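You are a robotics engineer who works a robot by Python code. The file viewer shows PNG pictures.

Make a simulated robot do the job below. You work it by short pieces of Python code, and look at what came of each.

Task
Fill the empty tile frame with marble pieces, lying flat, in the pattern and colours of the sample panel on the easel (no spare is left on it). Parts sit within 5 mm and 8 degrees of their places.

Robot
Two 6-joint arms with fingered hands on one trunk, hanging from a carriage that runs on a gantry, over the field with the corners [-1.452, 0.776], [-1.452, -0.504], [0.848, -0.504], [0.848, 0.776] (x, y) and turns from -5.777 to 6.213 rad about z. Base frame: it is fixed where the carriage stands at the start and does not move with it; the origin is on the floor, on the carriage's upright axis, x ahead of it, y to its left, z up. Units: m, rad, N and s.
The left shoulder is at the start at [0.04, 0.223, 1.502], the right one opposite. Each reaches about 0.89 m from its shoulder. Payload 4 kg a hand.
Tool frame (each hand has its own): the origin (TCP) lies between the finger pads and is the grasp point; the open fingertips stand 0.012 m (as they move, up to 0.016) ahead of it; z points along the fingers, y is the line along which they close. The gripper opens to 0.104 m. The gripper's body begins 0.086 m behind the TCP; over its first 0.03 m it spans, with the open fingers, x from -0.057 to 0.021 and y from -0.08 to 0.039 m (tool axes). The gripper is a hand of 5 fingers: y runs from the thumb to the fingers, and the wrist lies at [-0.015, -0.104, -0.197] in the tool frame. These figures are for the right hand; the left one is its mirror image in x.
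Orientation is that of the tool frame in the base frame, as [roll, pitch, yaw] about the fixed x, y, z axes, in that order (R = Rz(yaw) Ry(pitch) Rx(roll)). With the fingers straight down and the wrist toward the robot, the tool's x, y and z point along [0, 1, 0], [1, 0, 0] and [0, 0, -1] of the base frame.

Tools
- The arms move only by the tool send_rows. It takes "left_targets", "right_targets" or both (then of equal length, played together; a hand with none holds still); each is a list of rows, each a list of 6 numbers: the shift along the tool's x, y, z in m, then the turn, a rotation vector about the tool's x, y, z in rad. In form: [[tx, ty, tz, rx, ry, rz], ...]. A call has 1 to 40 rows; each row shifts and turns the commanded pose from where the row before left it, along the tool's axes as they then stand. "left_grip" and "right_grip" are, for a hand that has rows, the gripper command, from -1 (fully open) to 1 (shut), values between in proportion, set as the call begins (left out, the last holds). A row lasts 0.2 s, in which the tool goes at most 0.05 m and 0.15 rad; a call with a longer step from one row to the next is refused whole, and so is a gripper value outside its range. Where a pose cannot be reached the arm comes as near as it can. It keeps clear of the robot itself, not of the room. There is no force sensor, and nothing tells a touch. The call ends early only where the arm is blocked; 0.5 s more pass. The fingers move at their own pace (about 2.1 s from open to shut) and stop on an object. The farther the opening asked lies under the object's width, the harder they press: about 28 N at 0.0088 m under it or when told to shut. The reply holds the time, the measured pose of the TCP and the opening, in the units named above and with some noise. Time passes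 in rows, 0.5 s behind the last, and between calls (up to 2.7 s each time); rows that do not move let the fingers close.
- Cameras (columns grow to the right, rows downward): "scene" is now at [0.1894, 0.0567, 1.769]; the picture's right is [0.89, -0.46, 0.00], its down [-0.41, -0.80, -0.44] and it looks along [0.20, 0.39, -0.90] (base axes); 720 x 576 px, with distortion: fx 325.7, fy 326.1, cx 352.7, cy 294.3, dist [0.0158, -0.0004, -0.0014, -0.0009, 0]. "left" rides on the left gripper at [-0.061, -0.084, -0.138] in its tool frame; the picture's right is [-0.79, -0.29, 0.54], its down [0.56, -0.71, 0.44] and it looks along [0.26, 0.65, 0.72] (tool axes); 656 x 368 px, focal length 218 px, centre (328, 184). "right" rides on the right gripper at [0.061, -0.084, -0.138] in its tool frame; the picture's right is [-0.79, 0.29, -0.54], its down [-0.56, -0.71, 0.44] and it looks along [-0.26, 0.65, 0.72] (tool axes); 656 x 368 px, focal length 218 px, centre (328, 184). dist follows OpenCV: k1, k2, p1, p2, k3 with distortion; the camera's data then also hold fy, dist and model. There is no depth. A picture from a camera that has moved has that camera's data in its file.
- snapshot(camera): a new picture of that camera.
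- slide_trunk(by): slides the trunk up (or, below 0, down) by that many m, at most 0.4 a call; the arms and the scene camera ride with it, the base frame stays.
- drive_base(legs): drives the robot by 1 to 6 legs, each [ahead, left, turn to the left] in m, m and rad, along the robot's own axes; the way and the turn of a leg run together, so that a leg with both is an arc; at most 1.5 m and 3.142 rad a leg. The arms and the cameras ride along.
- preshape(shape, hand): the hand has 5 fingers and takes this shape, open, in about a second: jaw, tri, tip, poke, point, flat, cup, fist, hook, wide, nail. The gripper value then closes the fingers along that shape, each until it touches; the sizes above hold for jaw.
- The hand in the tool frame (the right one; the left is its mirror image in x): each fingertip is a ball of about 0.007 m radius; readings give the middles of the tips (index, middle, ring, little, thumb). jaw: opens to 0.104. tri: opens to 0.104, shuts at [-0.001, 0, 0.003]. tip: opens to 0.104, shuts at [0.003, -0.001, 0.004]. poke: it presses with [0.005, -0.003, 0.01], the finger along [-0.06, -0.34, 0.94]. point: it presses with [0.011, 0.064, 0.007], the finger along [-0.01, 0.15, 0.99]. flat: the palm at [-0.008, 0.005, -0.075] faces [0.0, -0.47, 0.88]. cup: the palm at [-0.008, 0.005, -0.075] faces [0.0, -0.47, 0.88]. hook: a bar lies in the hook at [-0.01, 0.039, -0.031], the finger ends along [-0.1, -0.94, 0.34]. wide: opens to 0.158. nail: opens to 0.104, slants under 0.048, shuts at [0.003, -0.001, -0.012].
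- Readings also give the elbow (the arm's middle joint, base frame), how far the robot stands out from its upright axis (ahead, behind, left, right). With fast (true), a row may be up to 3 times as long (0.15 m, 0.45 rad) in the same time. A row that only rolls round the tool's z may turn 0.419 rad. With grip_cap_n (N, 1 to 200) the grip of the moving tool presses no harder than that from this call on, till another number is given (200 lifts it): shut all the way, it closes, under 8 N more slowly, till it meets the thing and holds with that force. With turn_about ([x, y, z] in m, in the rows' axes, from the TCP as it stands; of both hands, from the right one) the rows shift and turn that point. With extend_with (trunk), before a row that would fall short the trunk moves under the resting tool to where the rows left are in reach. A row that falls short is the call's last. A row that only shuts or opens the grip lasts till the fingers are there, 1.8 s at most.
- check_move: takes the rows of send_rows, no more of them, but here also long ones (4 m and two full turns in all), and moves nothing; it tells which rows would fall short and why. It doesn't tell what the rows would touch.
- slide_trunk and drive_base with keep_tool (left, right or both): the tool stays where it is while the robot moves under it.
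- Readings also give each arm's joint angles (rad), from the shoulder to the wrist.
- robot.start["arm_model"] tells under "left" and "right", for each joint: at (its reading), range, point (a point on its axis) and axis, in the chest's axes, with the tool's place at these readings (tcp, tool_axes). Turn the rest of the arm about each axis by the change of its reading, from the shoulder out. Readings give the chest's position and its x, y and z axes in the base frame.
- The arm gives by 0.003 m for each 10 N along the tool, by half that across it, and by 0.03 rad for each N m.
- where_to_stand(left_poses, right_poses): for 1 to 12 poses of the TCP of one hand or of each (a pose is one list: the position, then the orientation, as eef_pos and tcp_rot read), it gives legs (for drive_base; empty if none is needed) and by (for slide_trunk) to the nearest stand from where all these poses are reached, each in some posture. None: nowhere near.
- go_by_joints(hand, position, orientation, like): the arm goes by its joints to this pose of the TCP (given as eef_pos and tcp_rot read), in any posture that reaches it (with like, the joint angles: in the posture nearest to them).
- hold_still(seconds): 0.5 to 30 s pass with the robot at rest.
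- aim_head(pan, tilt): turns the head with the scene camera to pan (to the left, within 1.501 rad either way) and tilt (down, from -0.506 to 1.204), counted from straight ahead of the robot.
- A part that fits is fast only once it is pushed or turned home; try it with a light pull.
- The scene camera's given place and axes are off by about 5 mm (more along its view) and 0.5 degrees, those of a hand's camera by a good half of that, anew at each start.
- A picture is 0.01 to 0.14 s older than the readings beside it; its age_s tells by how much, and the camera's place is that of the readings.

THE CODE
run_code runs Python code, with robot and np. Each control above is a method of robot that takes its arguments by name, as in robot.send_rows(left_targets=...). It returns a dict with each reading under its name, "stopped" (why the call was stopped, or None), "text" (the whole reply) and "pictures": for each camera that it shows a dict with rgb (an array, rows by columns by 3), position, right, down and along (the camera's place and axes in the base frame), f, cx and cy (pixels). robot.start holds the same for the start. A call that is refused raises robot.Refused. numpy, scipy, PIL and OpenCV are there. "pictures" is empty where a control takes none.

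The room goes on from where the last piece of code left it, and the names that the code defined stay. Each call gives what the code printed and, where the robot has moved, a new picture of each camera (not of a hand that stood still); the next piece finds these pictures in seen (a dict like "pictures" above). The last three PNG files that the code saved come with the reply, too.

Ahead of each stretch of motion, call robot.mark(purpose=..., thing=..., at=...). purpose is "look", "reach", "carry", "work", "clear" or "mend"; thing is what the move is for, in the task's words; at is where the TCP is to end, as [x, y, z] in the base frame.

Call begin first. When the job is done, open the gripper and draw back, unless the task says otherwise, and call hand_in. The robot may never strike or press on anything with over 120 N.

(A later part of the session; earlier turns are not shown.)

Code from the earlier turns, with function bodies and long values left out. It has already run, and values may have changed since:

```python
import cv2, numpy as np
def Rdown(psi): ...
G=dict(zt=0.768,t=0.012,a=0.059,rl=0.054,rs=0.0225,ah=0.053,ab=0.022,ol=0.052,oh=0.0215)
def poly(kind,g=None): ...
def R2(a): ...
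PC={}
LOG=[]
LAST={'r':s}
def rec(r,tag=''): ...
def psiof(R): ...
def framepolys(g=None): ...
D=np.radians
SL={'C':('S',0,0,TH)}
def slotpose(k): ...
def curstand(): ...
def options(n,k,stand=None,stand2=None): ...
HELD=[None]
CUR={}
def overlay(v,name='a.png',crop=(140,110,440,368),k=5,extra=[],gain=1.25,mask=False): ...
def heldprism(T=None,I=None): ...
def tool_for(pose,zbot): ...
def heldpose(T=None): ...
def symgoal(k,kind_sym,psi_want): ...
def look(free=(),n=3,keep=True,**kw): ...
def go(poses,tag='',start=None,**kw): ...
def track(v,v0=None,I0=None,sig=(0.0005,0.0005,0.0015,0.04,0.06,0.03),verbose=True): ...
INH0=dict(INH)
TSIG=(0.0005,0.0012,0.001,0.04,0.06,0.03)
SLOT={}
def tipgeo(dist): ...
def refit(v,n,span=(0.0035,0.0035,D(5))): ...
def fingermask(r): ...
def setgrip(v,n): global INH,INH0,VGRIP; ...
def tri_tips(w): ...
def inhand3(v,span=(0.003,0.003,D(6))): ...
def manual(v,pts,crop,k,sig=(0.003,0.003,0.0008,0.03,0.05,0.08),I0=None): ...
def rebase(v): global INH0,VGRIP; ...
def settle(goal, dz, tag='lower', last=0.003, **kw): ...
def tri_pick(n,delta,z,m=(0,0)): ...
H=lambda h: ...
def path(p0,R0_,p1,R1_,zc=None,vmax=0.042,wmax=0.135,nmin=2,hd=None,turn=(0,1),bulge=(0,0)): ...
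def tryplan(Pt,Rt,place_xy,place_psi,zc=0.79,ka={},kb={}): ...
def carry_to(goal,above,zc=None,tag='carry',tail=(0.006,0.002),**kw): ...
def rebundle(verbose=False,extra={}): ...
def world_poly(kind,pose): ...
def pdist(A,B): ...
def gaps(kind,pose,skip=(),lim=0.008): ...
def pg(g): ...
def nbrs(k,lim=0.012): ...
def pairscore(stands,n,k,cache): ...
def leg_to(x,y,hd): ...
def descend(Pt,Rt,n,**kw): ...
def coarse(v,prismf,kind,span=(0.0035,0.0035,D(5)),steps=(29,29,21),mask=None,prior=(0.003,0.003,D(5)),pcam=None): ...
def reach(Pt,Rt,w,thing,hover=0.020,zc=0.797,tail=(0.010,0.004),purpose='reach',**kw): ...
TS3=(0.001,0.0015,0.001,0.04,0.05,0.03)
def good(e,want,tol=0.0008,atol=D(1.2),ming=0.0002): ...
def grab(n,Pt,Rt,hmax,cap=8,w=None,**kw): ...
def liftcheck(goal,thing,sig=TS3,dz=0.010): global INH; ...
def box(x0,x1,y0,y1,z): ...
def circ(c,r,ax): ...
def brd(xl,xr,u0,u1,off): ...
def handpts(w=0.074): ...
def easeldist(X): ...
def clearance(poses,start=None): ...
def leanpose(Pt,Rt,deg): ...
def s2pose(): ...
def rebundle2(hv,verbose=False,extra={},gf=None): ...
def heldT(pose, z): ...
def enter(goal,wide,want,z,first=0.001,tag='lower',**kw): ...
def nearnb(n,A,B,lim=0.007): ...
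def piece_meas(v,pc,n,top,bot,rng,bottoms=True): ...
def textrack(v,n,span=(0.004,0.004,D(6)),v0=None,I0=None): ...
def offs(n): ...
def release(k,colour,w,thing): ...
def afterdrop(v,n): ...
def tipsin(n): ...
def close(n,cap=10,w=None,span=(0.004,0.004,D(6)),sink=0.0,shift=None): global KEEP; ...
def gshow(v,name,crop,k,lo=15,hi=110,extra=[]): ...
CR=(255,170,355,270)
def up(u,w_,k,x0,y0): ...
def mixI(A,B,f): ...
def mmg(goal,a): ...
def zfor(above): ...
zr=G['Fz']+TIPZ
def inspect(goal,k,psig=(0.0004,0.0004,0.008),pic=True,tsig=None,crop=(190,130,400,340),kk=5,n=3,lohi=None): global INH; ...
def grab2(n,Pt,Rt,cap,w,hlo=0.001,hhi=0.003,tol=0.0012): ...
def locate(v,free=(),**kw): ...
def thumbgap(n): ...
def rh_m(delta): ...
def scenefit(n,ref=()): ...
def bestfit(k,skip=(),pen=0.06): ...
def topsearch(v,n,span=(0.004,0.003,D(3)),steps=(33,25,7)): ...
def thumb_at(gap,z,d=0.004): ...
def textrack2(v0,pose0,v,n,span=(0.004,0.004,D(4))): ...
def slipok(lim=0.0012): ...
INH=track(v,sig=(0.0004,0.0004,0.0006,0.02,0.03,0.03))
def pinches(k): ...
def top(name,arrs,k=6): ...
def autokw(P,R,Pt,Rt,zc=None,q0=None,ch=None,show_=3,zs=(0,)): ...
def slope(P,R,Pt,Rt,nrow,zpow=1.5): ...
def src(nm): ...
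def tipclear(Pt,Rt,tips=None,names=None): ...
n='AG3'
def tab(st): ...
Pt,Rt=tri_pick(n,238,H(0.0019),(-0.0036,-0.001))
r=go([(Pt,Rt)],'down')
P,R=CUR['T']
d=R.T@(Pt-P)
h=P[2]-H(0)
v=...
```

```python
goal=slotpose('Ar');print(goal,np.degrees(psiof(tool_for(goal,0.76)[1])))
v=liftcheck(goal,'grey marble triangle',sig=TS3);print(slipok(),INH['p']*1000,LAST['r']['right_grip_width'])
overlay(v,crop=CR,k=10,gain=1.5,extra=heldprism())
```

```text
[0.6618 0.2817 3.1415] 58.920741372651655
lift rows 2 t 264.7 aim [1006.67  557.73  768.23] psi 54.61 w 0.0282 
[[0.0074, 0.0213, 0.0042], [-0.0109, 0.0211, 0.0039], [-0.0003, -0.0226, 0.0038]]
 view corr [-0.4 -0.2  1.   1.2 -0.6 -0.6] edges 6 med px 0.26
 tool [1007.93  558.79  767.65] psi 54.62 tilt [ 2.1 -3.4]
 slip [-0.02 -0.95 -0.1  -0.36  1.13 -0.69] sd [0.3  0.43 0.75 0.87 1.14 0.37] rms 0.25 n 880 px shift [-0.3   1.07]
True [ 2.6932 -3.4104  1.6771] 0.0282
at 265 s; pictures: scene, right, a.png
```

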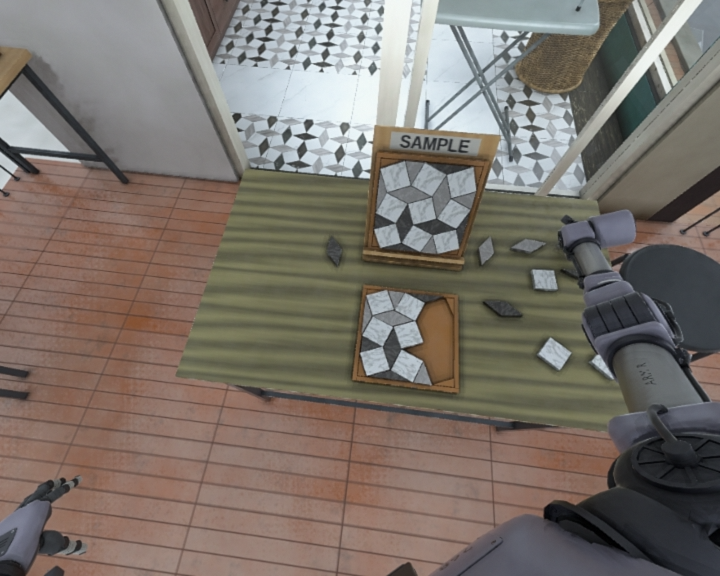

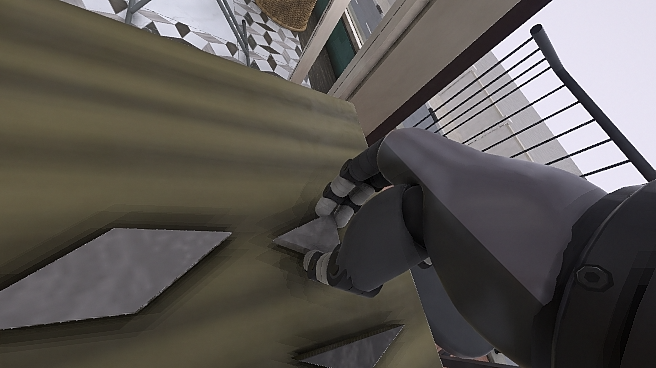

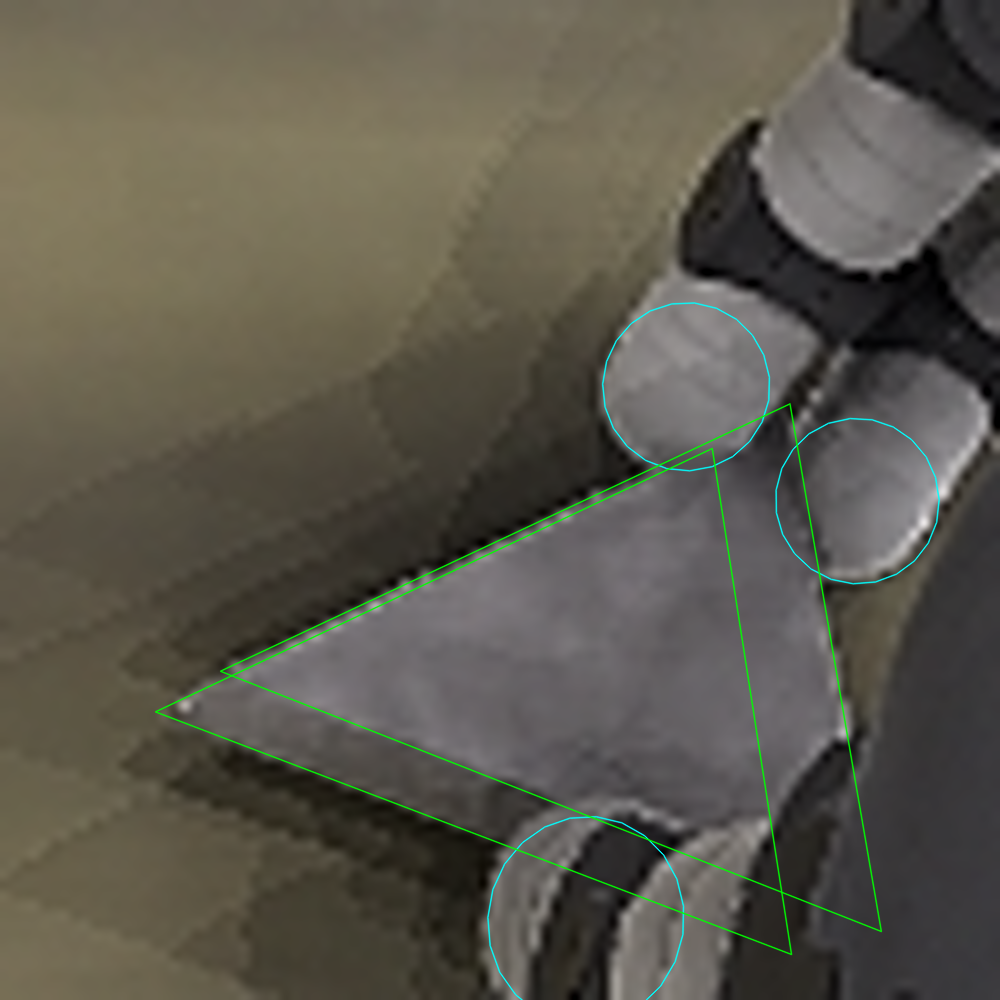

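```python
r=rec(robot.slide_trunk(by=0.018),'trunk');print(r['clock'],r['stopped'],r['right_grip_width'],curstand())
v=look();INH=track(v,sig=TS3);print(INH['p']*1000)
gg=mmg(goal,(-0.5,0));Pt,Rt=tool_for(gg,G['Ff']+0.016);P,R=CUR['T']
kw,qe=autokw(P,R,Pt+[0,0,0.006],Rt,zc=max(P[2],Pt[2]+0.008,tool_for(gg,G['Ff']+G['t']+0.012)[0][2]),show_=4)
if np.linalg.norm(INH['p']-INH0['p'])<0.0016 and INH['p'][2]<0.0026:
    r=carry_to(gg,0.016,**kw);print(r['clock'],r['stopped'],r['right_grip_width'])
    v,e=inspect(goal,'Ar',tsig=TS3)
```

```text
265.6 None 0.0275 (np.float64(0.5509), np.float64(-0.2052), np.float64(2.200217521230735), np.float64(1.3127))
 view corr [-0.3 -0.3  0.4  1.  -0.7 -0.5] edges 6 med px 0.32
 tool [1007.53  558.25  784.62] psi 54.63 tilt [-0.2 -4.2]
 slip [ 0.36 -1.3   0.23 -1.63 -1.68 -0.69] sd [0.31 0.42 0.75 1.24 1.47 0.45] rms 0.40 n 880 px shift [-1.18  1.4 ]
[ 3.0745 -3.7658  2.0122]
   ({'turn': (0.35, 1), 'bulge': (0, 0)}, 12, 0.27, 0.31, 70, -0.71)
   ({'turn': (0.6, 1), 'bulge': (0, 0)}, 12, 0.27, 0.31, 71, -0.71)
   ({'turn': (0, 1), 'bulge': (0, 0)}, 12, 0.27, 0.31, 70, -0.71)
   ({'turn': (0, 0.65), 'bulge': (0, 0)}, 12, 0.27, 0.31, 70, -0.71)
 sim margin 0.27 q5 [-1.37 -0.71] max step 0.31
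carry rows 14 t 268.9 aim [666.01 283.31 781.97] psi 58.25 w 0.0285 
268.9 None 0.0285
 view corr [-0.5 -0.1  0.3 -0.2  0.1  0.4] edges 40 med px 0.13
 tool [664.98 284.62 782.45] psi 57.71 tilt [-36.4 -16.4]
 slip [ 0.11 -0.8   0.49  0.6   1.07  0.32] sd [0.31 0.44 0.77 1.03 1.28 0.47] rms 0.34 n 872 px shift [-0.74  0.95]
 held piece off goal mm/deg [-1.06  1.64 -1.59] above floor 16.2 tilt deg [3.28 0.54]
 gaps {'rim': 2.0, 'fill': 2.0} tips over rim 12.6
at 269 s; pictures: scene, right, left, a.png
```

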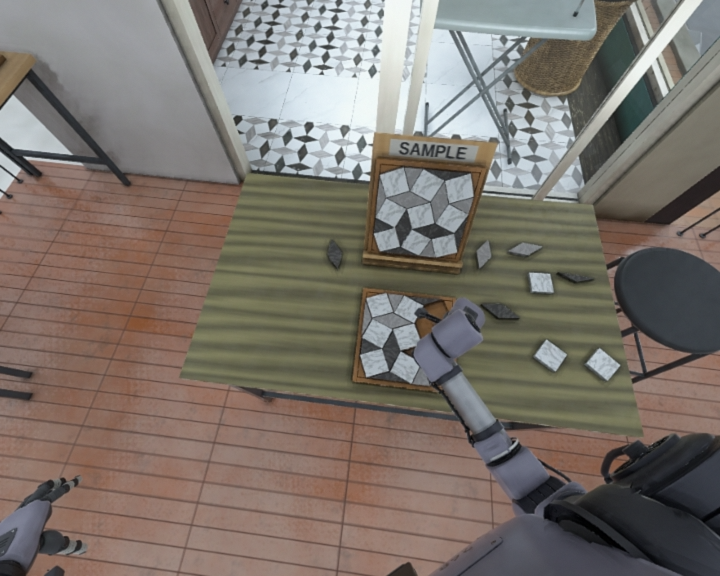

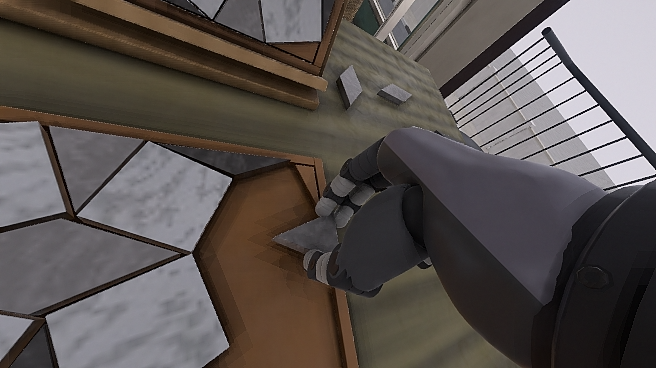

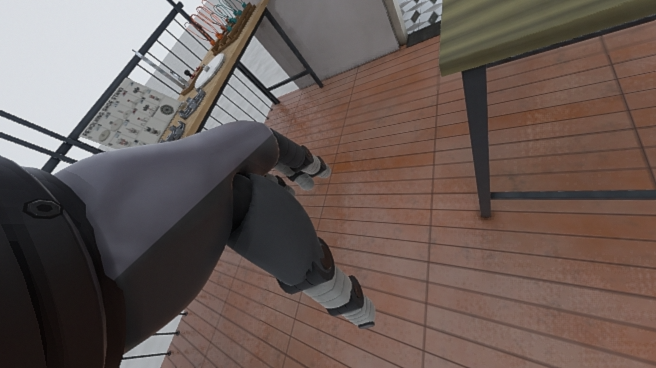

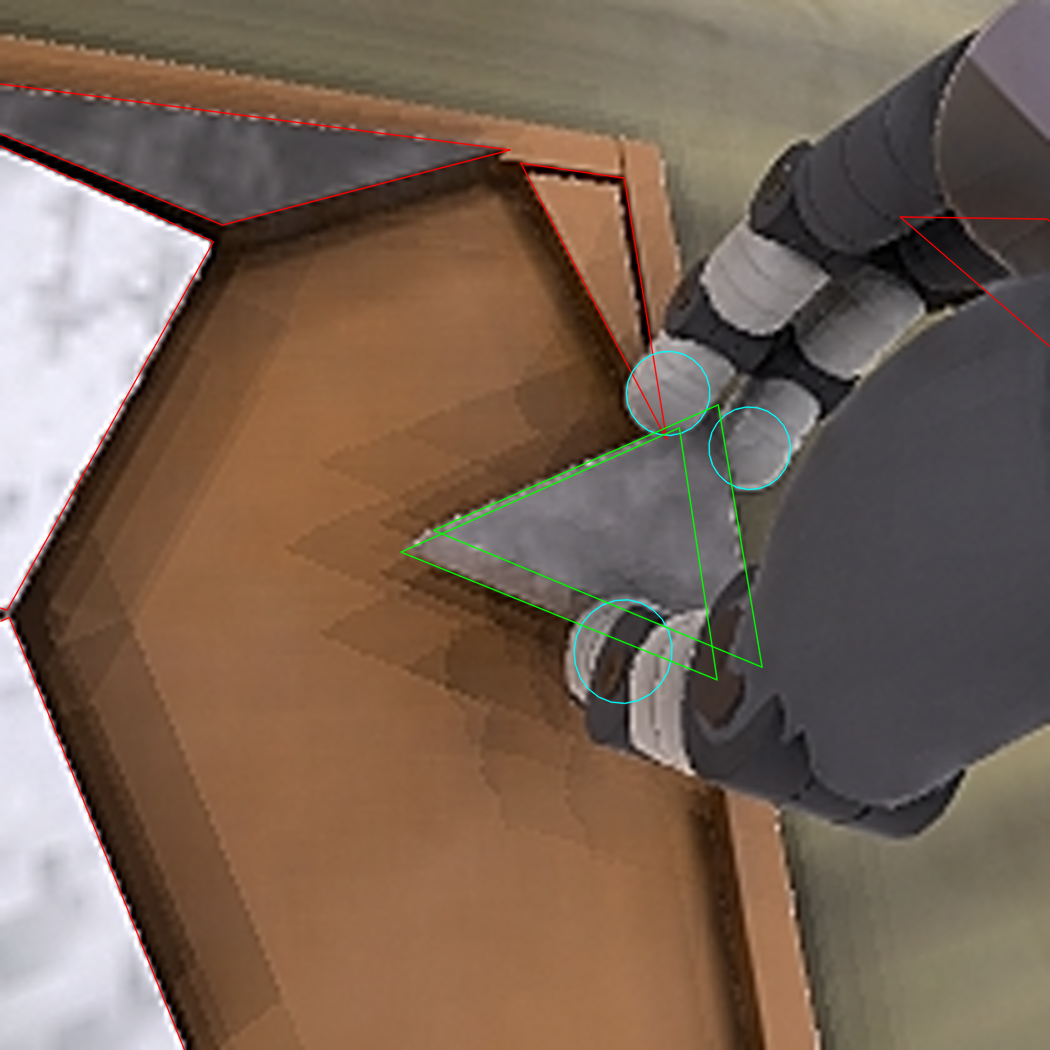

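```python
from scipy.optimize import minimize
def layout(rem,pen=0.05,need={'R':1.0},fixed={},verbose=True):
    fillp=[T[:,:2] for T in framepolys()[3:]]
    nom={k:world_poly(SL[k][0],slotpose(k)) for k in rem}
    fx={SLOT[n]:world_poly(n[0],PC[n]) for n in SLOT if SLOT[n] not in rem}
    pairs=[]
    for i,k in enumerate(rem):
        for m,B in fx.items():
            if pdist(nom[k],B)<0.008: pairs.append((k,m,B))
        for B in fillp:
            if pdist(nom[k],B)<0.008: pairs.append((k,'fill',B))
        for m in rem[i+1:]:
            if pdist(nom[k],nom[m])<0.008: pairs.append((k,m,None))
    def allg(x):
        X=x.reshape(-1,3);W={k:world_poly(SL[k][0],mmg(slotpose(k),X[i])) for i,k in enumerate(rem)};g=[]
        for k,m,B in pairs: g.append((k,m,pdist(W[k],W[m] if B is None else B)*1000))
        for k in rem:
            L=(W[k]-[G['fx'],G['fy']])@R2(G['fa']);d=(G['Fi']-np.abs(L).max())*1000
            if d<8:g.append((k,'rim',d))
        return g
    def f(x):
        g=allg(x);v=np.array([d-(need.get(SL[k][0],0) if m not in SL else max(need.get(SL[k][0],0),need.get(SL[m][0],0) if m in rem else 0))+(0.7 if m in('rim','fill') else 0) for k,m,d in g])
        X=x.reshape(-1,3);return np.exp(-v/0.7).sum()+pen*(X[:,:2]**2).sum()+0.02*(X[:,2]**2).sum()
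    o=minimize(f,np.zeros(3*len(rem)),method='L-BFGS-B',options=dict(eps=0.02,maxiter=60))
    X=o.x.reshape(-1,3);g=allg(o.x)
    for i,k in enumerate(rem): print(k,np.round(X[i],1),{(m if a==k else a):round(float(d),1) for a,m,d in g if k in(a,m)})
    return dict(zip(rem,X))
LAY=layout(['Ar','MR','Or','TR','BR','Rtr','Rbr'])
```

```text
Ar [ 0.2 -0.1 -0.1] {'fill': 2.3, 'MR': 1.9, 'Or': 6.3, 'TR': 1.8, 'Rtr': 3.2, 'rim': 1.2}
MR [ 0.9 -0.2 -0. ] {'Ar': 1.9, 'C': 3.3, 'Or': 1.6, 'TR': 2.8, 'BR': 2.9, 'Rtr': 2.0, 'Rbr': 2.6, 'rim': 0.9}
Or [ 0.7 -0.1 -0. ] {'Ar': 6.3, 'MR': 1.6, 'fill': 5.0, 'BR': 2.0, 'Rbr': 4.4, 'rim': 0.8}
TR [ 0.7 -0.2 -0.3] {'Ar': 1.8, 'MR': 2.8, 'TM': 3.3, 'Ot': 1.3, 'fill': 0.8, 'Rtr': 2.1, 'rim': 1.2}
BR [ 0.8 -0.4 -0.3] {'MR': 2.9, 'Or': 2.0, 'Ab': 1.3, 'BM': 2.9, 'fill': 0.8, 'Rbr': 2.2, 'rim': 1.1}
Rtr [ 0.9 -0.8 -0.2] {'Ar': 3.2, 'MR': 2.0, 'TR': 2.1, 'C': 2.2, 'TM': 1.7, 'Rtl': 8.4, 'Ot': 3.6, 'Rbr': 3.5}
Rbr [ 0.3 -0.4 -0.2] {'MR': 2.6, 'Or': 4.4, 'BR': 2.2, 'Rtr': 3.5, 'C': 2.1, 'Ab': 4.9, 'BM': 2.5, 'Rbl': 3.4}
at 269 s; pictures: none, as the robot has not moved
```

```python
def heldV(pose,z):
    # upright tool that puts the held piece at pose (x,y,yaw), TCP at height z
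    R0=Rdown(0.0);Rp=R0@INH['R'];R=Rdown(pose[2]-np.arctan2(Rp[1,0],Rp[0,0]));c=R@INH['p'];return np.r_[pose[:2]-c[:2],z],R
z0=CUR['T'][0][2]
r=go([heldV(mmg(goal,(-0.8,-0.2)),z0-0.002),heldV(mmg(goal,(-0.8,-0.2)),zr+0.005),heldV(mmg(goal,(-0.5,-0.2)),zr+0.0022),heldV(mmg(goal,(-0.1,-0.2)),zr+0.0008)],'lower');print(r['clock'],r['right_grip_width'])
v,e=inspect(goal,'Ar',tsig=TS3,crop=CR,kk=10)
```

```text
lower rows 4 t 270.3 aim [665.83 282.86 770.67] psi 59.24 w 0.0298 
270.3 0.0298
 view corr [-0.2  0.3  0.8  1.6  2.2 -0.5] edges 36 med px 0.13
 tool [665.64 282.29 770.27] psi 59.48 tilt [0.5 1.8]
 slip [ 0.21 -1.05  0.17 -0.25  0.61  0.17] sd [0.32 0.45 0.79 1.07 1.45 0.52] rms 0.37 n 872 px shift [-0.76  1.07]
 held piece off goal mm/deg [-0.49 -0.95  0.39] above floor 4.1 tilt deg [ 0.35 -0.96]
 gaps {'rim': 1.8, 'fill': 3.4} tips over rim 0.4
at 270 s; pictures: scene, right, a.png
```

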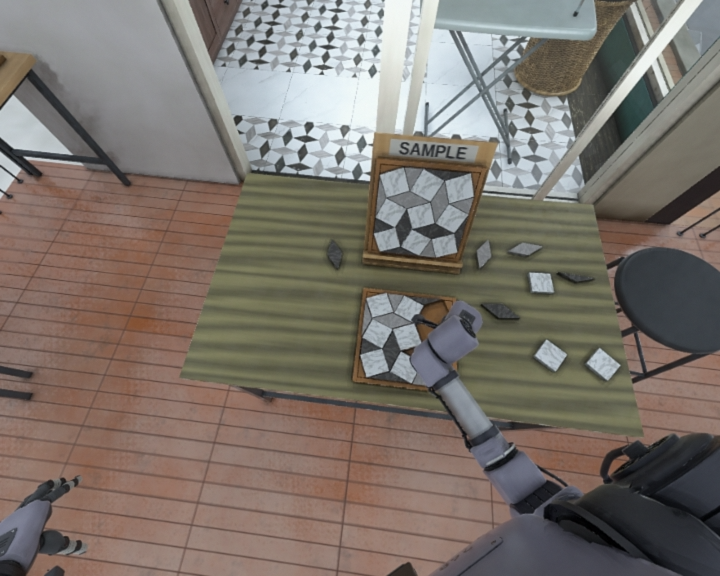

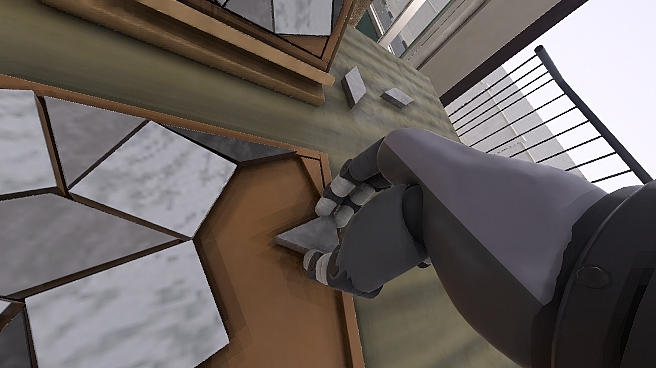

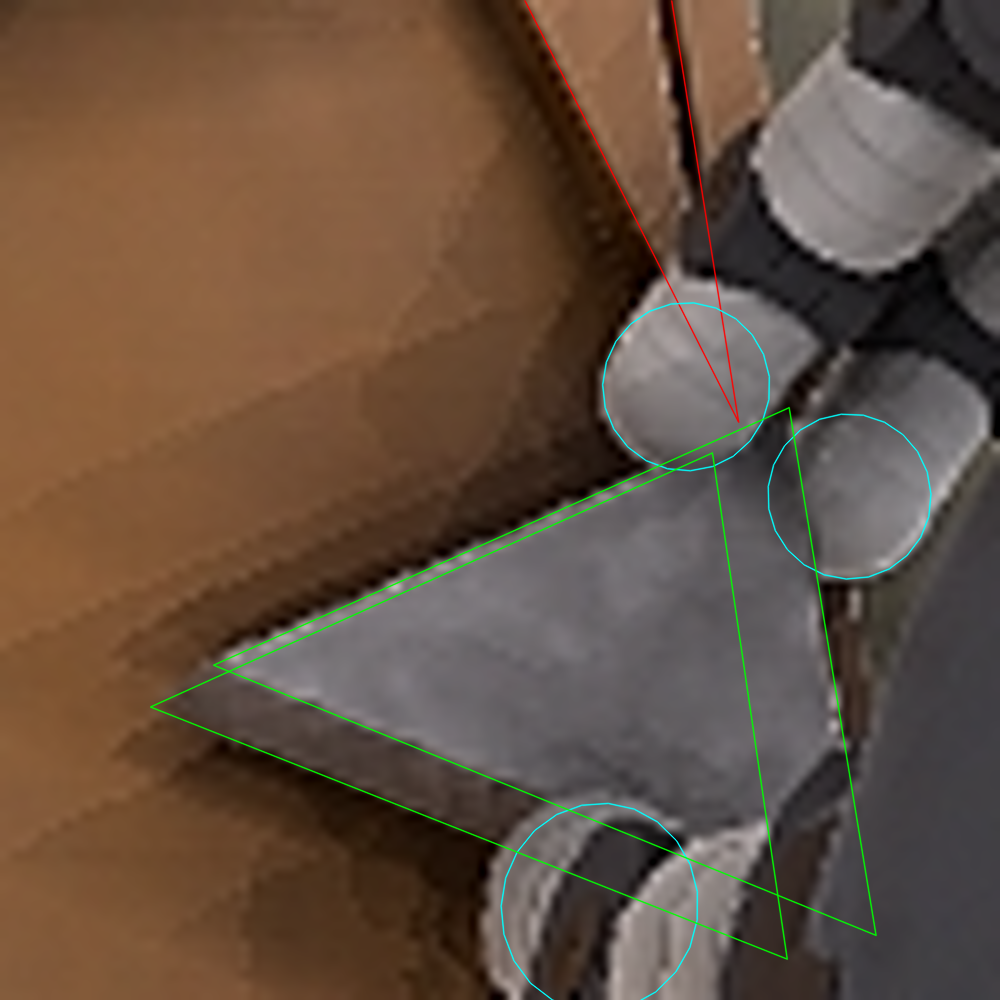

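```python
r=go([heldT(mmg(goal,(0.6,0.5,0.1)),CUR['T'][0][2]+0.0002)],'adjust')
v,e=inspect(goal,'Ar',tsig=TS3,pic=False)
hp_=heldpose()[0];o_=(hp_-goal)*1000
if -0.3<o_[0]<1.4 and abs(o_[1]-0.5)<1.0 and heldpose()[1]-G['Ff']<0.0055:
    v=release('Ar','G',0.043,'grey marble triangle');overlay(v,crop=(200,130,380,310),k=6,gain=1.6)
```

```text
adjust rows 1 t 271.0 aim [666.74 283.72 770.47] psi 59.19 w 0.0284 
 view corr [ 0.7 -0.4  0.   0.4 -1.3 -0. ] edges 36 med px 0.16
 tool [666.78 283.67 770.17] psi 59.49 tilt [-2.2  1.2]
 slip [ 0.33 -1.    0.29 -0.2  -0.79  0.75] sd [0.32 0.44 0.79 1.12 1.33 0.51] rms 0.35 n 880 px shift [-0.99  0.97]
 held piece off goal mm/deg [ 0.56  0.53 -0.18] above floor 3.9 tilt deg [-0.67 -0.18]
 gaps {'rim': 0.8, 'fill': 1.6} tips over rim 0.3
open 272.7 0.0442 [[0.0084, 0.0283, 0.0044], [-0.0103, 0.0292, 0.0035], [0.0003, -0.0307, 0.003]]
 view corr [ 0.8 -0.3 -0.   0.7 -1.5 -0.1] edges 36 med px 0.14
 tool [666.97 283.77 770.35] psi 59.49 tilt [-1.9  1.9]
  veining AG_Ar [ 0.36  0.11 -2.78] rms 0.74 n 567
  by veining [ 0.92  0.64 -2.96]
 view corr [ 0.8 -0.3 -0.   0.6 -1.5 -0.1] edges 39 med px 0.15
   AG_Ar moved mm/deg [-0.31 -0.15  1.38] sd [0.13 0.11 0.27] edges 3
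   SW_C [ 0.27 -0.14  0.02]
   AG_Ab [ 1.95 -1.3  -0.16]
   SW_BM [ 0.75 -1.17 -0.31]
   AG_At [ 0.93 -1.28 -0.15]
   AD_Al [ 1.17 -0.7   1.15]
   SW_TM [ 0.54 -1.65 -0.89]
   SW_ML [ 0.13 -0.92 -0.02]
   OD_Ob [ 0.4  -0.33 -0.17]
   OG_Ol [-1.52 -0.67  0.07]
   SW_TL [-0.97  0.76  0.14]
   RG_Rtl [-3.69 -0.74 -0.16]
   SW_BL [-0.19  0.41 -0.09]
   RD_Rbl [ 0.84 -0.92 -1.41]
   OD_Ot [ 0.41 -1.06  1.36]
   AG_Ar [ 0.61  0.5  -1.58]
 gaps {'rim': 0.3, 'fill': 1.8}
at 273 s; pictures: scene, right, a.png
```

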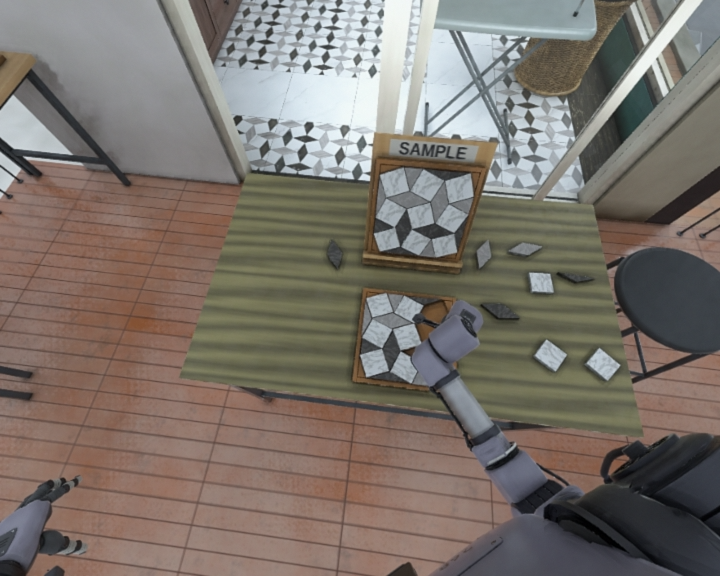

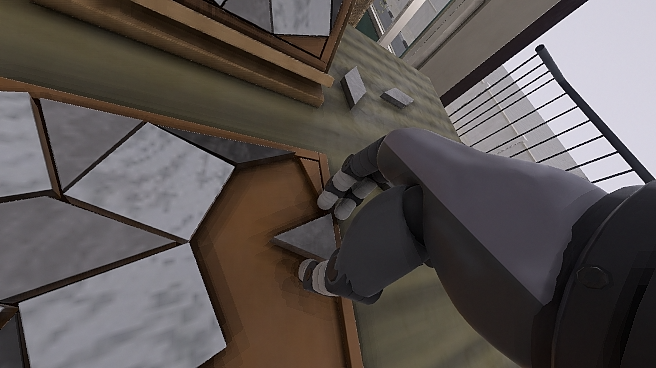

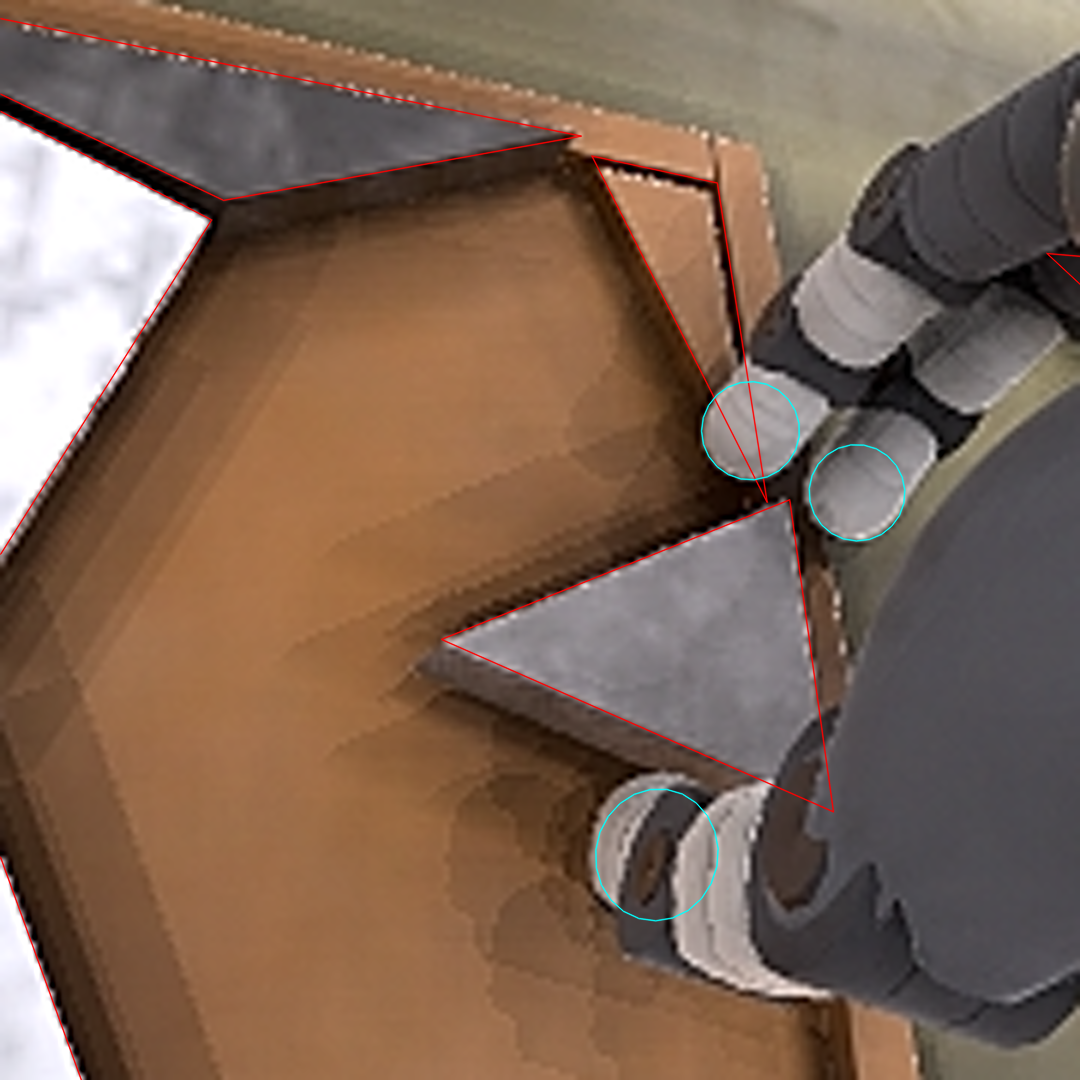

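```python
v=look(['AG_Ar','OD_Ot','SW_TM','SW_C'],n=6,rngs=(1.2,),psig=(0.0004,0.0004,0.008))
LAY=layout(['MR','Or','TR','BR','Rtr','Rbr'])
for n_,k_ in [('S5','MR'),('S6','MR'),('S7','MR'),('S5','TR'),('S6','TR'),('S7','TR'),('S5','BR'),('S6','BR'),('S7','BR'),('OD3','Or')]:
    print(n_,k_,options(n_,k_)[:4])
```

```text
view corr [ 0.9 -0.3 -0.1  0.6 -1.9 -0.1] edges 38 med px 0.11
   AG_Ar moved mm/deg [0.08 0.05 0.56] sd [0.12 0.11 0.24] edges 3
   OD_Ot moved mm/deg [-0.02  0.12  0.3 ] sd [0.31 0.13 0.26] edges 3
   SW_TM moved mm/deg [ 0.1  -0.02 -0.05] sd [0.08 0.08 0.16] edges 4
   SW_C moved mm/deg [ 0.13 -0.03  0.05] sd [0.09 0.09 0.11] edges 4
 tool [667.01 283.73 770.42] psi 59.50 tilt [-2.3  1.8]
MR [ 1.  -0.1 -0.1] {'C': 3.2, 'Ar': 2.3, 'Or': 1.6, 'TR': 3.0, 'BR': 3.1, 'Rtr': 1.9, 'Rbr': 2.7, 'rim': 0.8}
Or [ 0.7 -0.1 -0. ] {'MR': 1.6, 'Ar': 6.7, 'fill': 5.0, 'BR': 2.0, 'Rbr': 4.3, 'rim': 0.8}
TR [ 0.7  0.1 -0.4] {'MR': 3.0, 'TM': 3.4, 'Ot': 1.0, 'Ar': 1.2, 'fill': 0.7, 'Rtr': 2.0, 'rim': 1.2}
BR [ 0.8 -0.4 -0.3] {'MR': 3.1, 'Or': 2.0, 'Ab': 1.3, 'BM': 2.9, 'fill': 0.8, 'Rbr': 2.2, 'rim': 1.1}
Rtr [ 1.  -0.7 -0.3] {'MR': 1.9, 'TR': 2.0, 'C': 2.1, 'TM': 1.7, 'Rtl': 8.5, 'Ot': 3.7, 'Ar': 3.9, 'Rbr': 3.6}
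Rbr [ 0.3 -0.4 -0.2] {'MR': 2.7, 'Or': 4.3, 'BR': 2.2, 'Rtr': 3.6, 'C': 2.0, 'Ab': 4.9, 'BM': 2.5, 'Rbl': 3.5}
S5 MR [(64.0, 270.0, 0.0, 93.0, 157.0, 0.69, 0.48, -0.39, -0.84), (154.0, 270.0, 270.0, 3.0, 157.0, 0.56, 0.48, -1.45, -0.84)]
S6 MR [(77.0, 270.0, 180.0, 234.0, 157.0, 0.57, 0.48, -1.33, -0.84), (103.0, 270.0, 0.0, 54.0, 157.0, 0.13, 0.48, -0.92, -0.84), (193.0, 270.0, 270.0, -36.0, 157.0, 0.04, 0.48, -1.79, -0.84)]
S7 MR [(19.0, 270.0, 90.0, 138.0, 157.0, 0.07, 0.48, 0.73, -0.84), (71.0, 270.0, 180.0, 228.0, 157.0, 0.27, 0.48, -1.53, -0.84), (199.0, 270.0, 270.0, -42.0, 157.0, 0.05, 0.48, -1.4, -0.84)]
S5 TR [(19.0, 0.0, 180.0, 3.0, 22.0, 0.56, 0.2, -1.45, -1.68), (71.0, 0.0, 270.0, 93.0, 22.0, 0.69, 0.2, -0.39, -1.68), (109.0, 180.0, 90.0, 93.0, 202.0, 0.69, 0.61, -0.39, -1.39), (199.0, 180.0, 0.0, 3.0, 202.0, 0.56, 0.61, -1.45, -1.39)]
S6 TR [(32.0, 0.0, 270.0, 54.0, 22.0, 0.13, 0.2, -0.92, -1.68), (32.0, 180.0, 270.0, 234.0, 202.0, 0.57, 0.61, -1.33, -1.39), (58.0, 0.0, 180.0, -36.0, 22.0, 0.04, 0.2, -1.79, -1.68), (148.0, 180.0, 90.0, 54.0, 202.0, 0.13, 0.61, -0.92, -1.39)]
S7 TR [(26.0, 180.0, 270.0, 228.0, 202.0, 0.27, 0.61, -1.53, -1.39), (64.0, 0.0, 180.0, -42.0, 22.0, 0.05, 0.2, -1.4, -1.68), (64.0, 180.0, 180.0, 138.0, 202.0, 0.07, 0.61, 0.73, -1.39), (116.0, 0.0, 0.0, 138.0, 22.0, 0.07, 0.2, 0.73, -1.68)]
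S5 BR [(19.0, 180.0, 90.0, 93.0, 112.0, 0.69, 0.17, -0.39, -0.78), (109.0, 180.0, 0.0, 3.0, 112.0, 0.56, 0.17, -1.45, -0.78)]
S6 BR [(58.0, 180.0, 90.0, 54.0, 112.0, 0.13, 0.17, -0.92, -0.78), (122.0, 180.0, 270.0, 234.0, 112.0, 0.57, 0.17, -1.33, -0.78), (148.0, 180.0, 0.0, -36.0, 112.0, 0.04, 0.17, -1.79, -0.78)]
S7 BR [(26.0, 180.0, 180.0, 138.0, 112.0, 0.07, 0.17, 0.73, -0.78), (116.0, 180.0, 270.0, 228.0, 112.0, 0.27, 0.17, -1.53, -0.78), (154.0, 180.0, 0.0, -42.0, 112.0, 0.05, 0.17, -1.4, -0.78)]
OD3 Or [(84.0, 186.0, 0.0, 90.0, 6.0, 0.89, 0.08, -0.38, -1.83)]
at 273 s; pictures: none, as the robot has not moved
```

```python
n='S5';Pt,Rt=tri_pick(n,270,H(0.0026));P,R=CUR['T'];print(Pt,np.degrees(psiof(Rt)))
kw,qe=autokw(P,R,Pt+[0,0,0.03],Rt,zc=0.797,show_=4)
# finger clearance to other loose pieces at the pick
tp=np.array([[0.009,0.044,0.004],[-0.010,0.044,0.004],[0,-0.046,0.003]])@Rt.T+Pt
for m in ['OD3','RD3','RG3','RG2']:
    print(m,[round(1000*pdist(world_poly(m[0],PC[m]),t[:2]+1e-4*poly('S')/0.029),1) for t in tp])
r=reach(Pt,Rt,0.074,'white marble square',**kw);print(r['clock'],r['stopped'],r['right_grip_width'])
v=look([n],rngs=(5,2.5,1.2));overlay(v,gain=1.3);print(tipsin(n).tolist())
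```

```text
[0.9277 0.4477 0.7587] 93.07463662326478
   ({'turn': (0, 1), 'bulge': (0, 0)}, 11, 0.25, 0.27, 73, -0.36)
   ({'turn': (0, 0.65), 'bulge': (0, 0)}, 11, 0.25, 0.22, 70, -0.36)
   ({'turn': (0.35, 1), 'bulge': (0, 0)}, 11, 0.25, 0.3, 80, -0.36)
   ({'turn': (0.6, 1), 'bulge': (0, 0)}, 12, 0.25, 0.29, 80, -0.36)
OD3 [np.float64(60.0), np.float64(41.2), np.float64(97.3)]
RD3 [np.float64(158.4), np.float64(171.0), np.float64(97.7)]
RG3 [np.float64(44.6), np.float64(53.9), np.float64(134.2)]
RG2 [np.float64(125.4), np.float64(143.8), np.float64(178.4)]
 sim margin 0.25 q5 [-1.36 -0.36] max step 0.27
reach rows 13 t 275.8 aim [927.65 447.75 778.73] psi 93.07 w 0.0733 
275.8 None 0.0733
 view corr [-0.2  0.   0.2  0.9 -0.9 -1.1] edges 20 med px 0.15
   S5 moved mm/deg [0.07 0.58 0.13] sd [0.28 0.18 0.27] edges 4
 tool [928.15 447.62 779.45] psi 92.86 tilt [ 1.7 -1.1]
[[9.9, -44.4, 30.9], [-10.4, -43.5, 30.8], [0.1, 45.8, 32.1]]
at 276 s; pictures: scene, right, a.png
```

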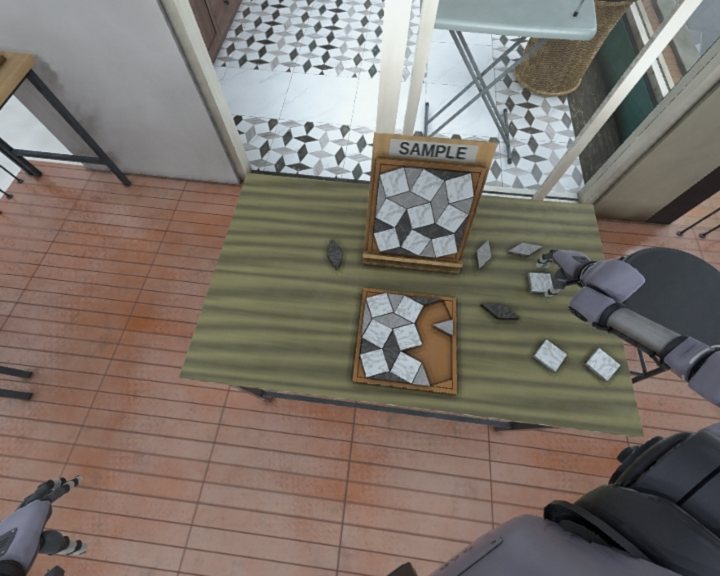

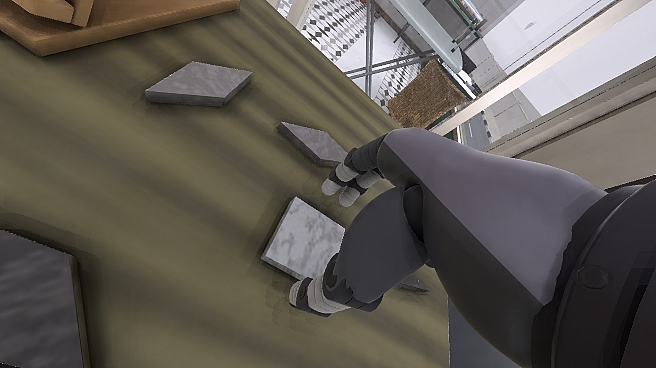

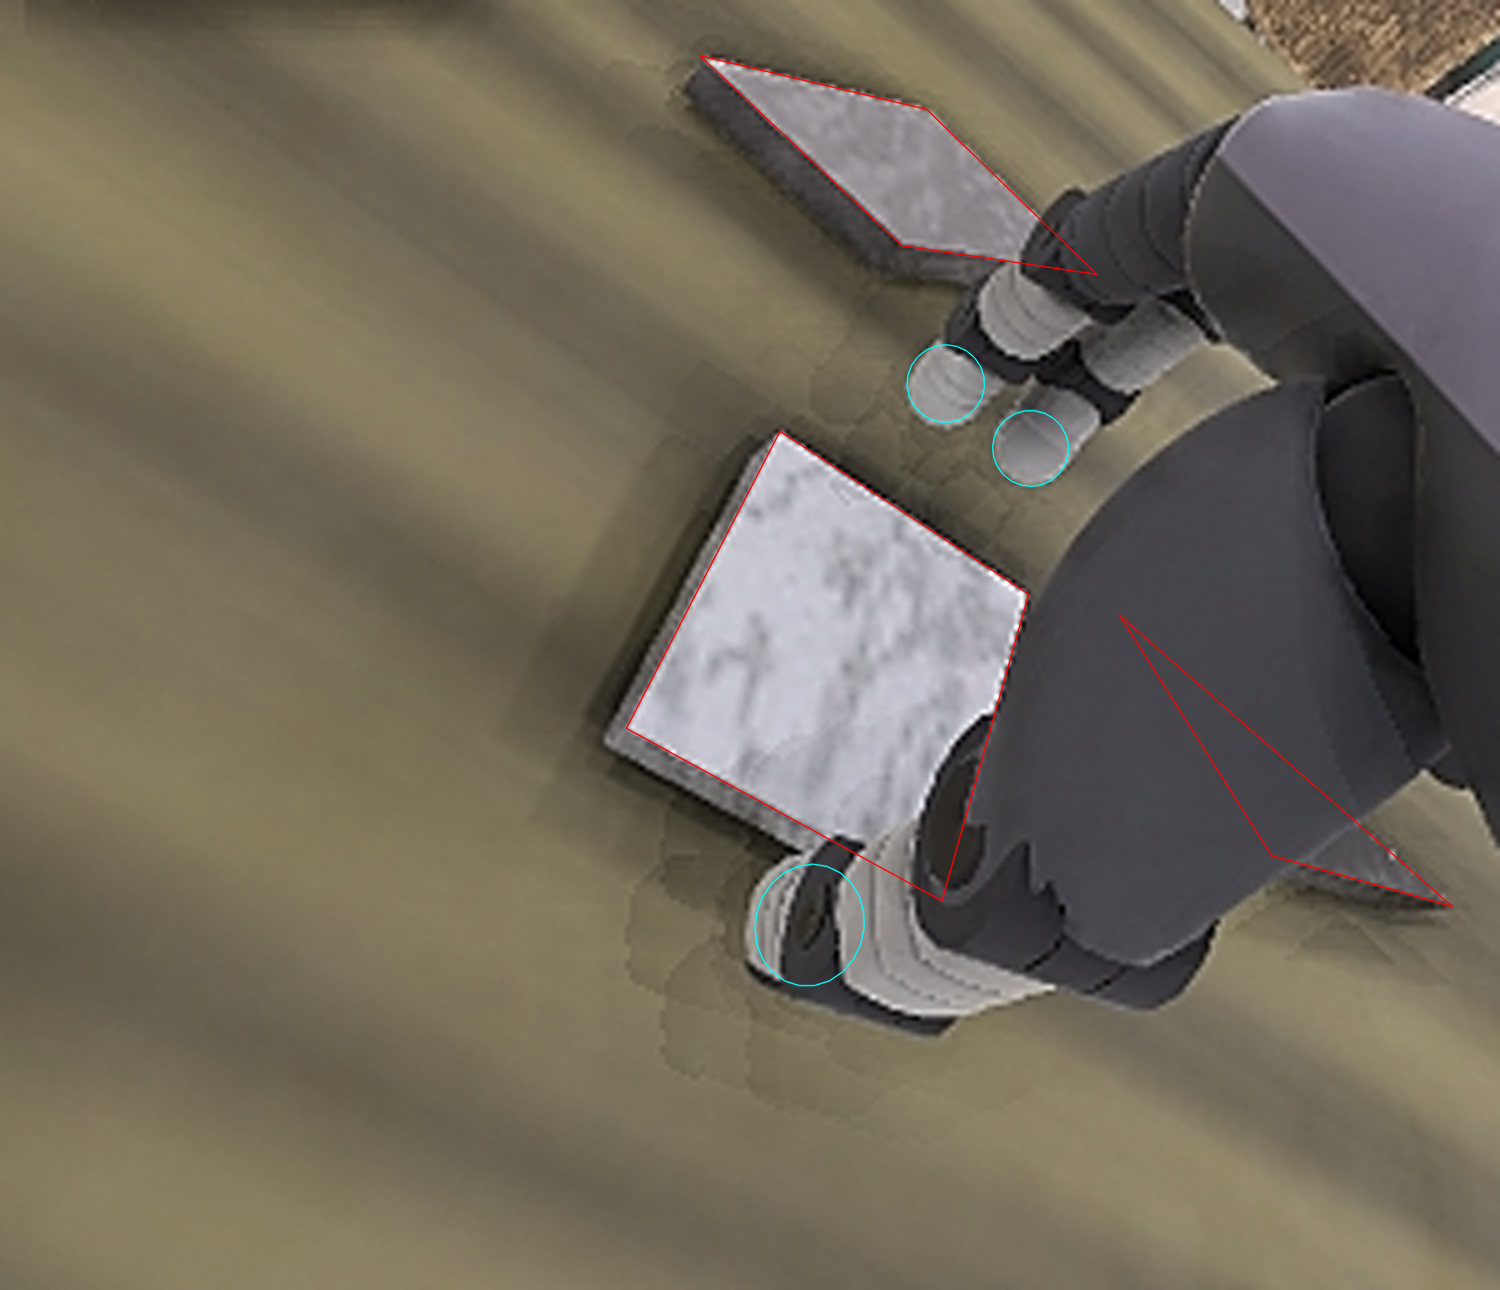

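```python
Pt,Rt=tri_pick(n,270,H(0.0024))
v=grab2(n,Pt,Rt,10,None,hlo=0.0015,hhi=0.0031,tol=0.003)
if HELD[0] and INH['p'][2]<0.0033:
    goal=symgoal('MR',[0,90,180,270],D(157));print(goal,np.degrees(psiof(tool_for(goal,0.76)[1])))
    v=liftcheck(goal,'white marble square',sig=TSIG);print(slipok(),INH['p']*1000)
overlay(v,crop=(200,130,380,330),k=5,gain=1.3,extra=heldprism() if HELD[0] else [])
```

```text
down rows 3 t 276.8 aim [927.72 448.32 758.53] psi 93.21 w 0.0733 
 view corr [ 0.9 -0.3 -0.3  0.7  0.3 -2.3] edges 17 med px 0.14
   S5 moved mm/deg [-0.17 -0.12  0.01] sd [0.21 0.17 0.19] edges 3
 tool [928.4  448.01 760.44] psi 93.24 tilt [ 3.6 -0. ]
 off aim [ 0.68 -0.32  1.91] tips over table 4.3
 tips [[9.8, -44.9, 11.9], [-10.5, -44.1, 11.8], [-0.7, 45.3, 13.0]]
close 279.1 0.0525 [[0.0086, 0.0329, 0.0033], [-0.0088, 0.0329, 0.0041], [0.0001, -0.0354, 0.0028]]
 view corr [ 0.5 -0.3  0.2  2.2 -0.3 -1. ] edges 14 med px 0.19
 tool [927.55 449.8  757.41] psi 93.25 tilt [1.2 2.2]
  coarse S5 [-0.57  1.43 -0.6 ] score 10.7 5
 view corr [ 0.6 -0.3 -0.   1.9  0.2 -1.4] edges 17 med px 0.18
   S5 moved mm/deg [0.18 0.09 0.21] sd [0.29 0.21 0.27] edges 3
 in hand [ 0.22 -0.32  1.22] yaw 0.41
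 pushed by [-0.39  1.52 -0.39] tips [[8.6, -33.2, 10.0], [-8.8, -33.3, 9.2], [-0.4, 35.1, 10.4]]
[0.6409 0.2425 4.3196] 157.90887876785374
lift rows 2 t 280.1 aim [927.68 449.67 767.68] psi 93.25 w 0.0519 
[[0.0086, 0.0329, 0.0033], [-0.0088, 0.0329, 0.0041], [0.0001, -0.0354, 0.0028]]
 view corr [ 0.9  0.4  0.2 -0.   0.9 -0.9] edges 14 med px 0.12
 tool [926.61 449.17 767.35] psi 93.28 tilt [3.8 0.8]
 slip [-0.01 -0.19  0.04  0.21 -0.29  0.01] sd [0.06 0.09 0.14 0.13 0.13 0.05] rms 0.13 n 2931 px shift [-0.13  0.25]
True [ 0.2078 -0.5086  1.2626]
at 280 s; pictures: scene, right, a.png
```

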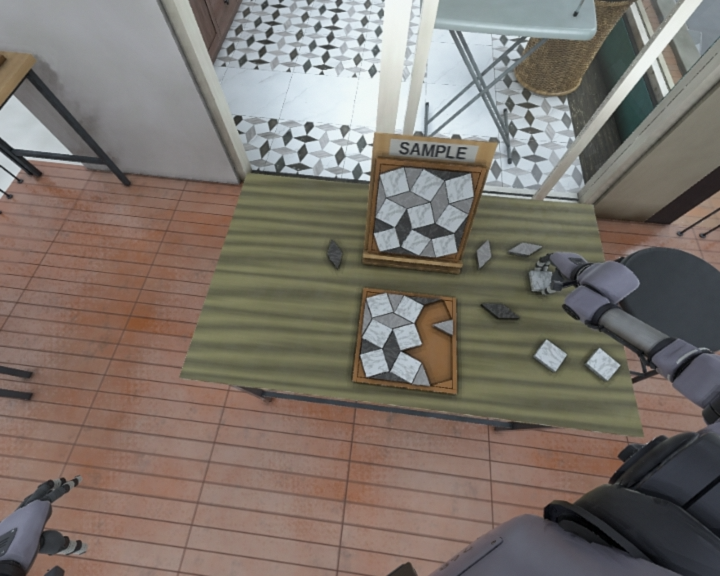

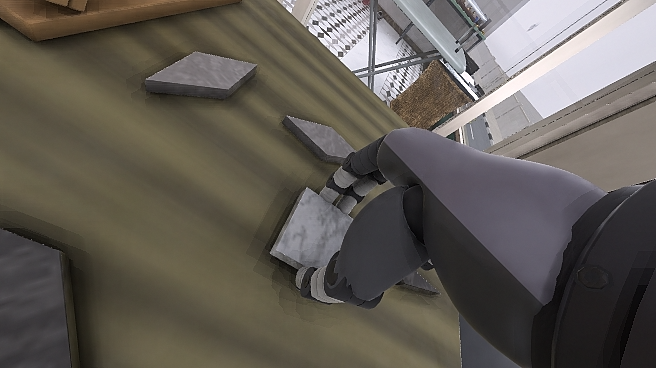

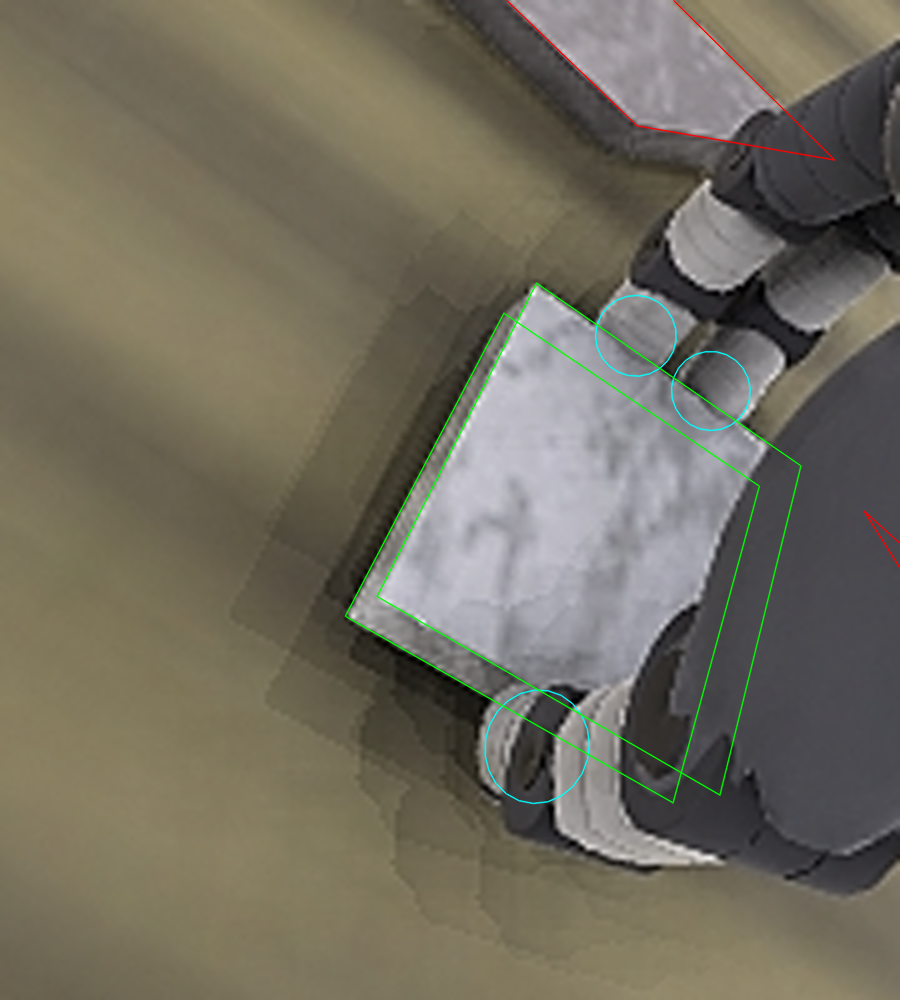

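```python
gg=mmg(goal,(-0.3,-1.5));Pt,Rt=tool_for(gg,G['Ff']+0.016);P,R=CUR['T']
kw,qe=autokw(P,R,Pt+[0,0,0.006],Rt,zc=max(P[2],Pt[2]+0.008,tool_for(gg,G['Ff']+G['t']+0.012)[0][2]),show_=4)
r=carry_to(gg,0.016,**kw);print(r['clock'],r['stopped'],r['right_grip_width'])
v,e=inspect(goal,'MR')
```

```text
({'turn': (0, 1), 'bulge': (0, 0)}, 11, 0.39, 0.25, 72, -0.31)
   ({'turn': (0, 0.65), 'bulge': (0, 0)}, 14, 0.37, 0.24, 64, -0.21)
   ({'turn': (0.35, 1), 'bulge': (0, 0)}, 14, 0.41, 0.22, 74, -0.38)
   ({'turn': (0, 1), 'bulge': (0, 0.05)}, 12, 0.41, 0.17, 37, -0.38)
 sim margin 0.39 q5 [-0.84 -0.31] max step 0.25
carry rows 13 t 283.1 aim [640.26 241.39 781.44] psi 157.91 w 0.0519 
283.1 None 0.0519
 view corr [-0.9  0.7 -0.9  0.6 -1.5 -0.1] edges 51 med px 0.11
   SW_C moved mm/deg [-0.09 -0.03 -0.11] sd [0.18 0.13 0.3 ] edges 3
   AG_Ar moved mm/deg [0. 0. 0.] sd [0.4  0.4  0.46] edges 0
 tool [640.28 241.54 781.1 ] psi 157.81 tilt [-9.  -0.4]
 slip [-0.17 -0.3   0.08  0.55 -0.23  0.05] sd [0.12 0.17 0.29 0.27 0.29 0.1 ] rms 0.26 n 2931 px shift [-0.02  0.48]
 held piece off goal mm/deg [-0.13 -1.24 -0.15] above floor 15.6 tilt deg [-0.15  0.17]
 gaps {'C': 2.4, 'Ar': 3.8, 'rim': 1.9} tips over rim 11.2
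at 283 s; pictures: scene, right, a.png
```

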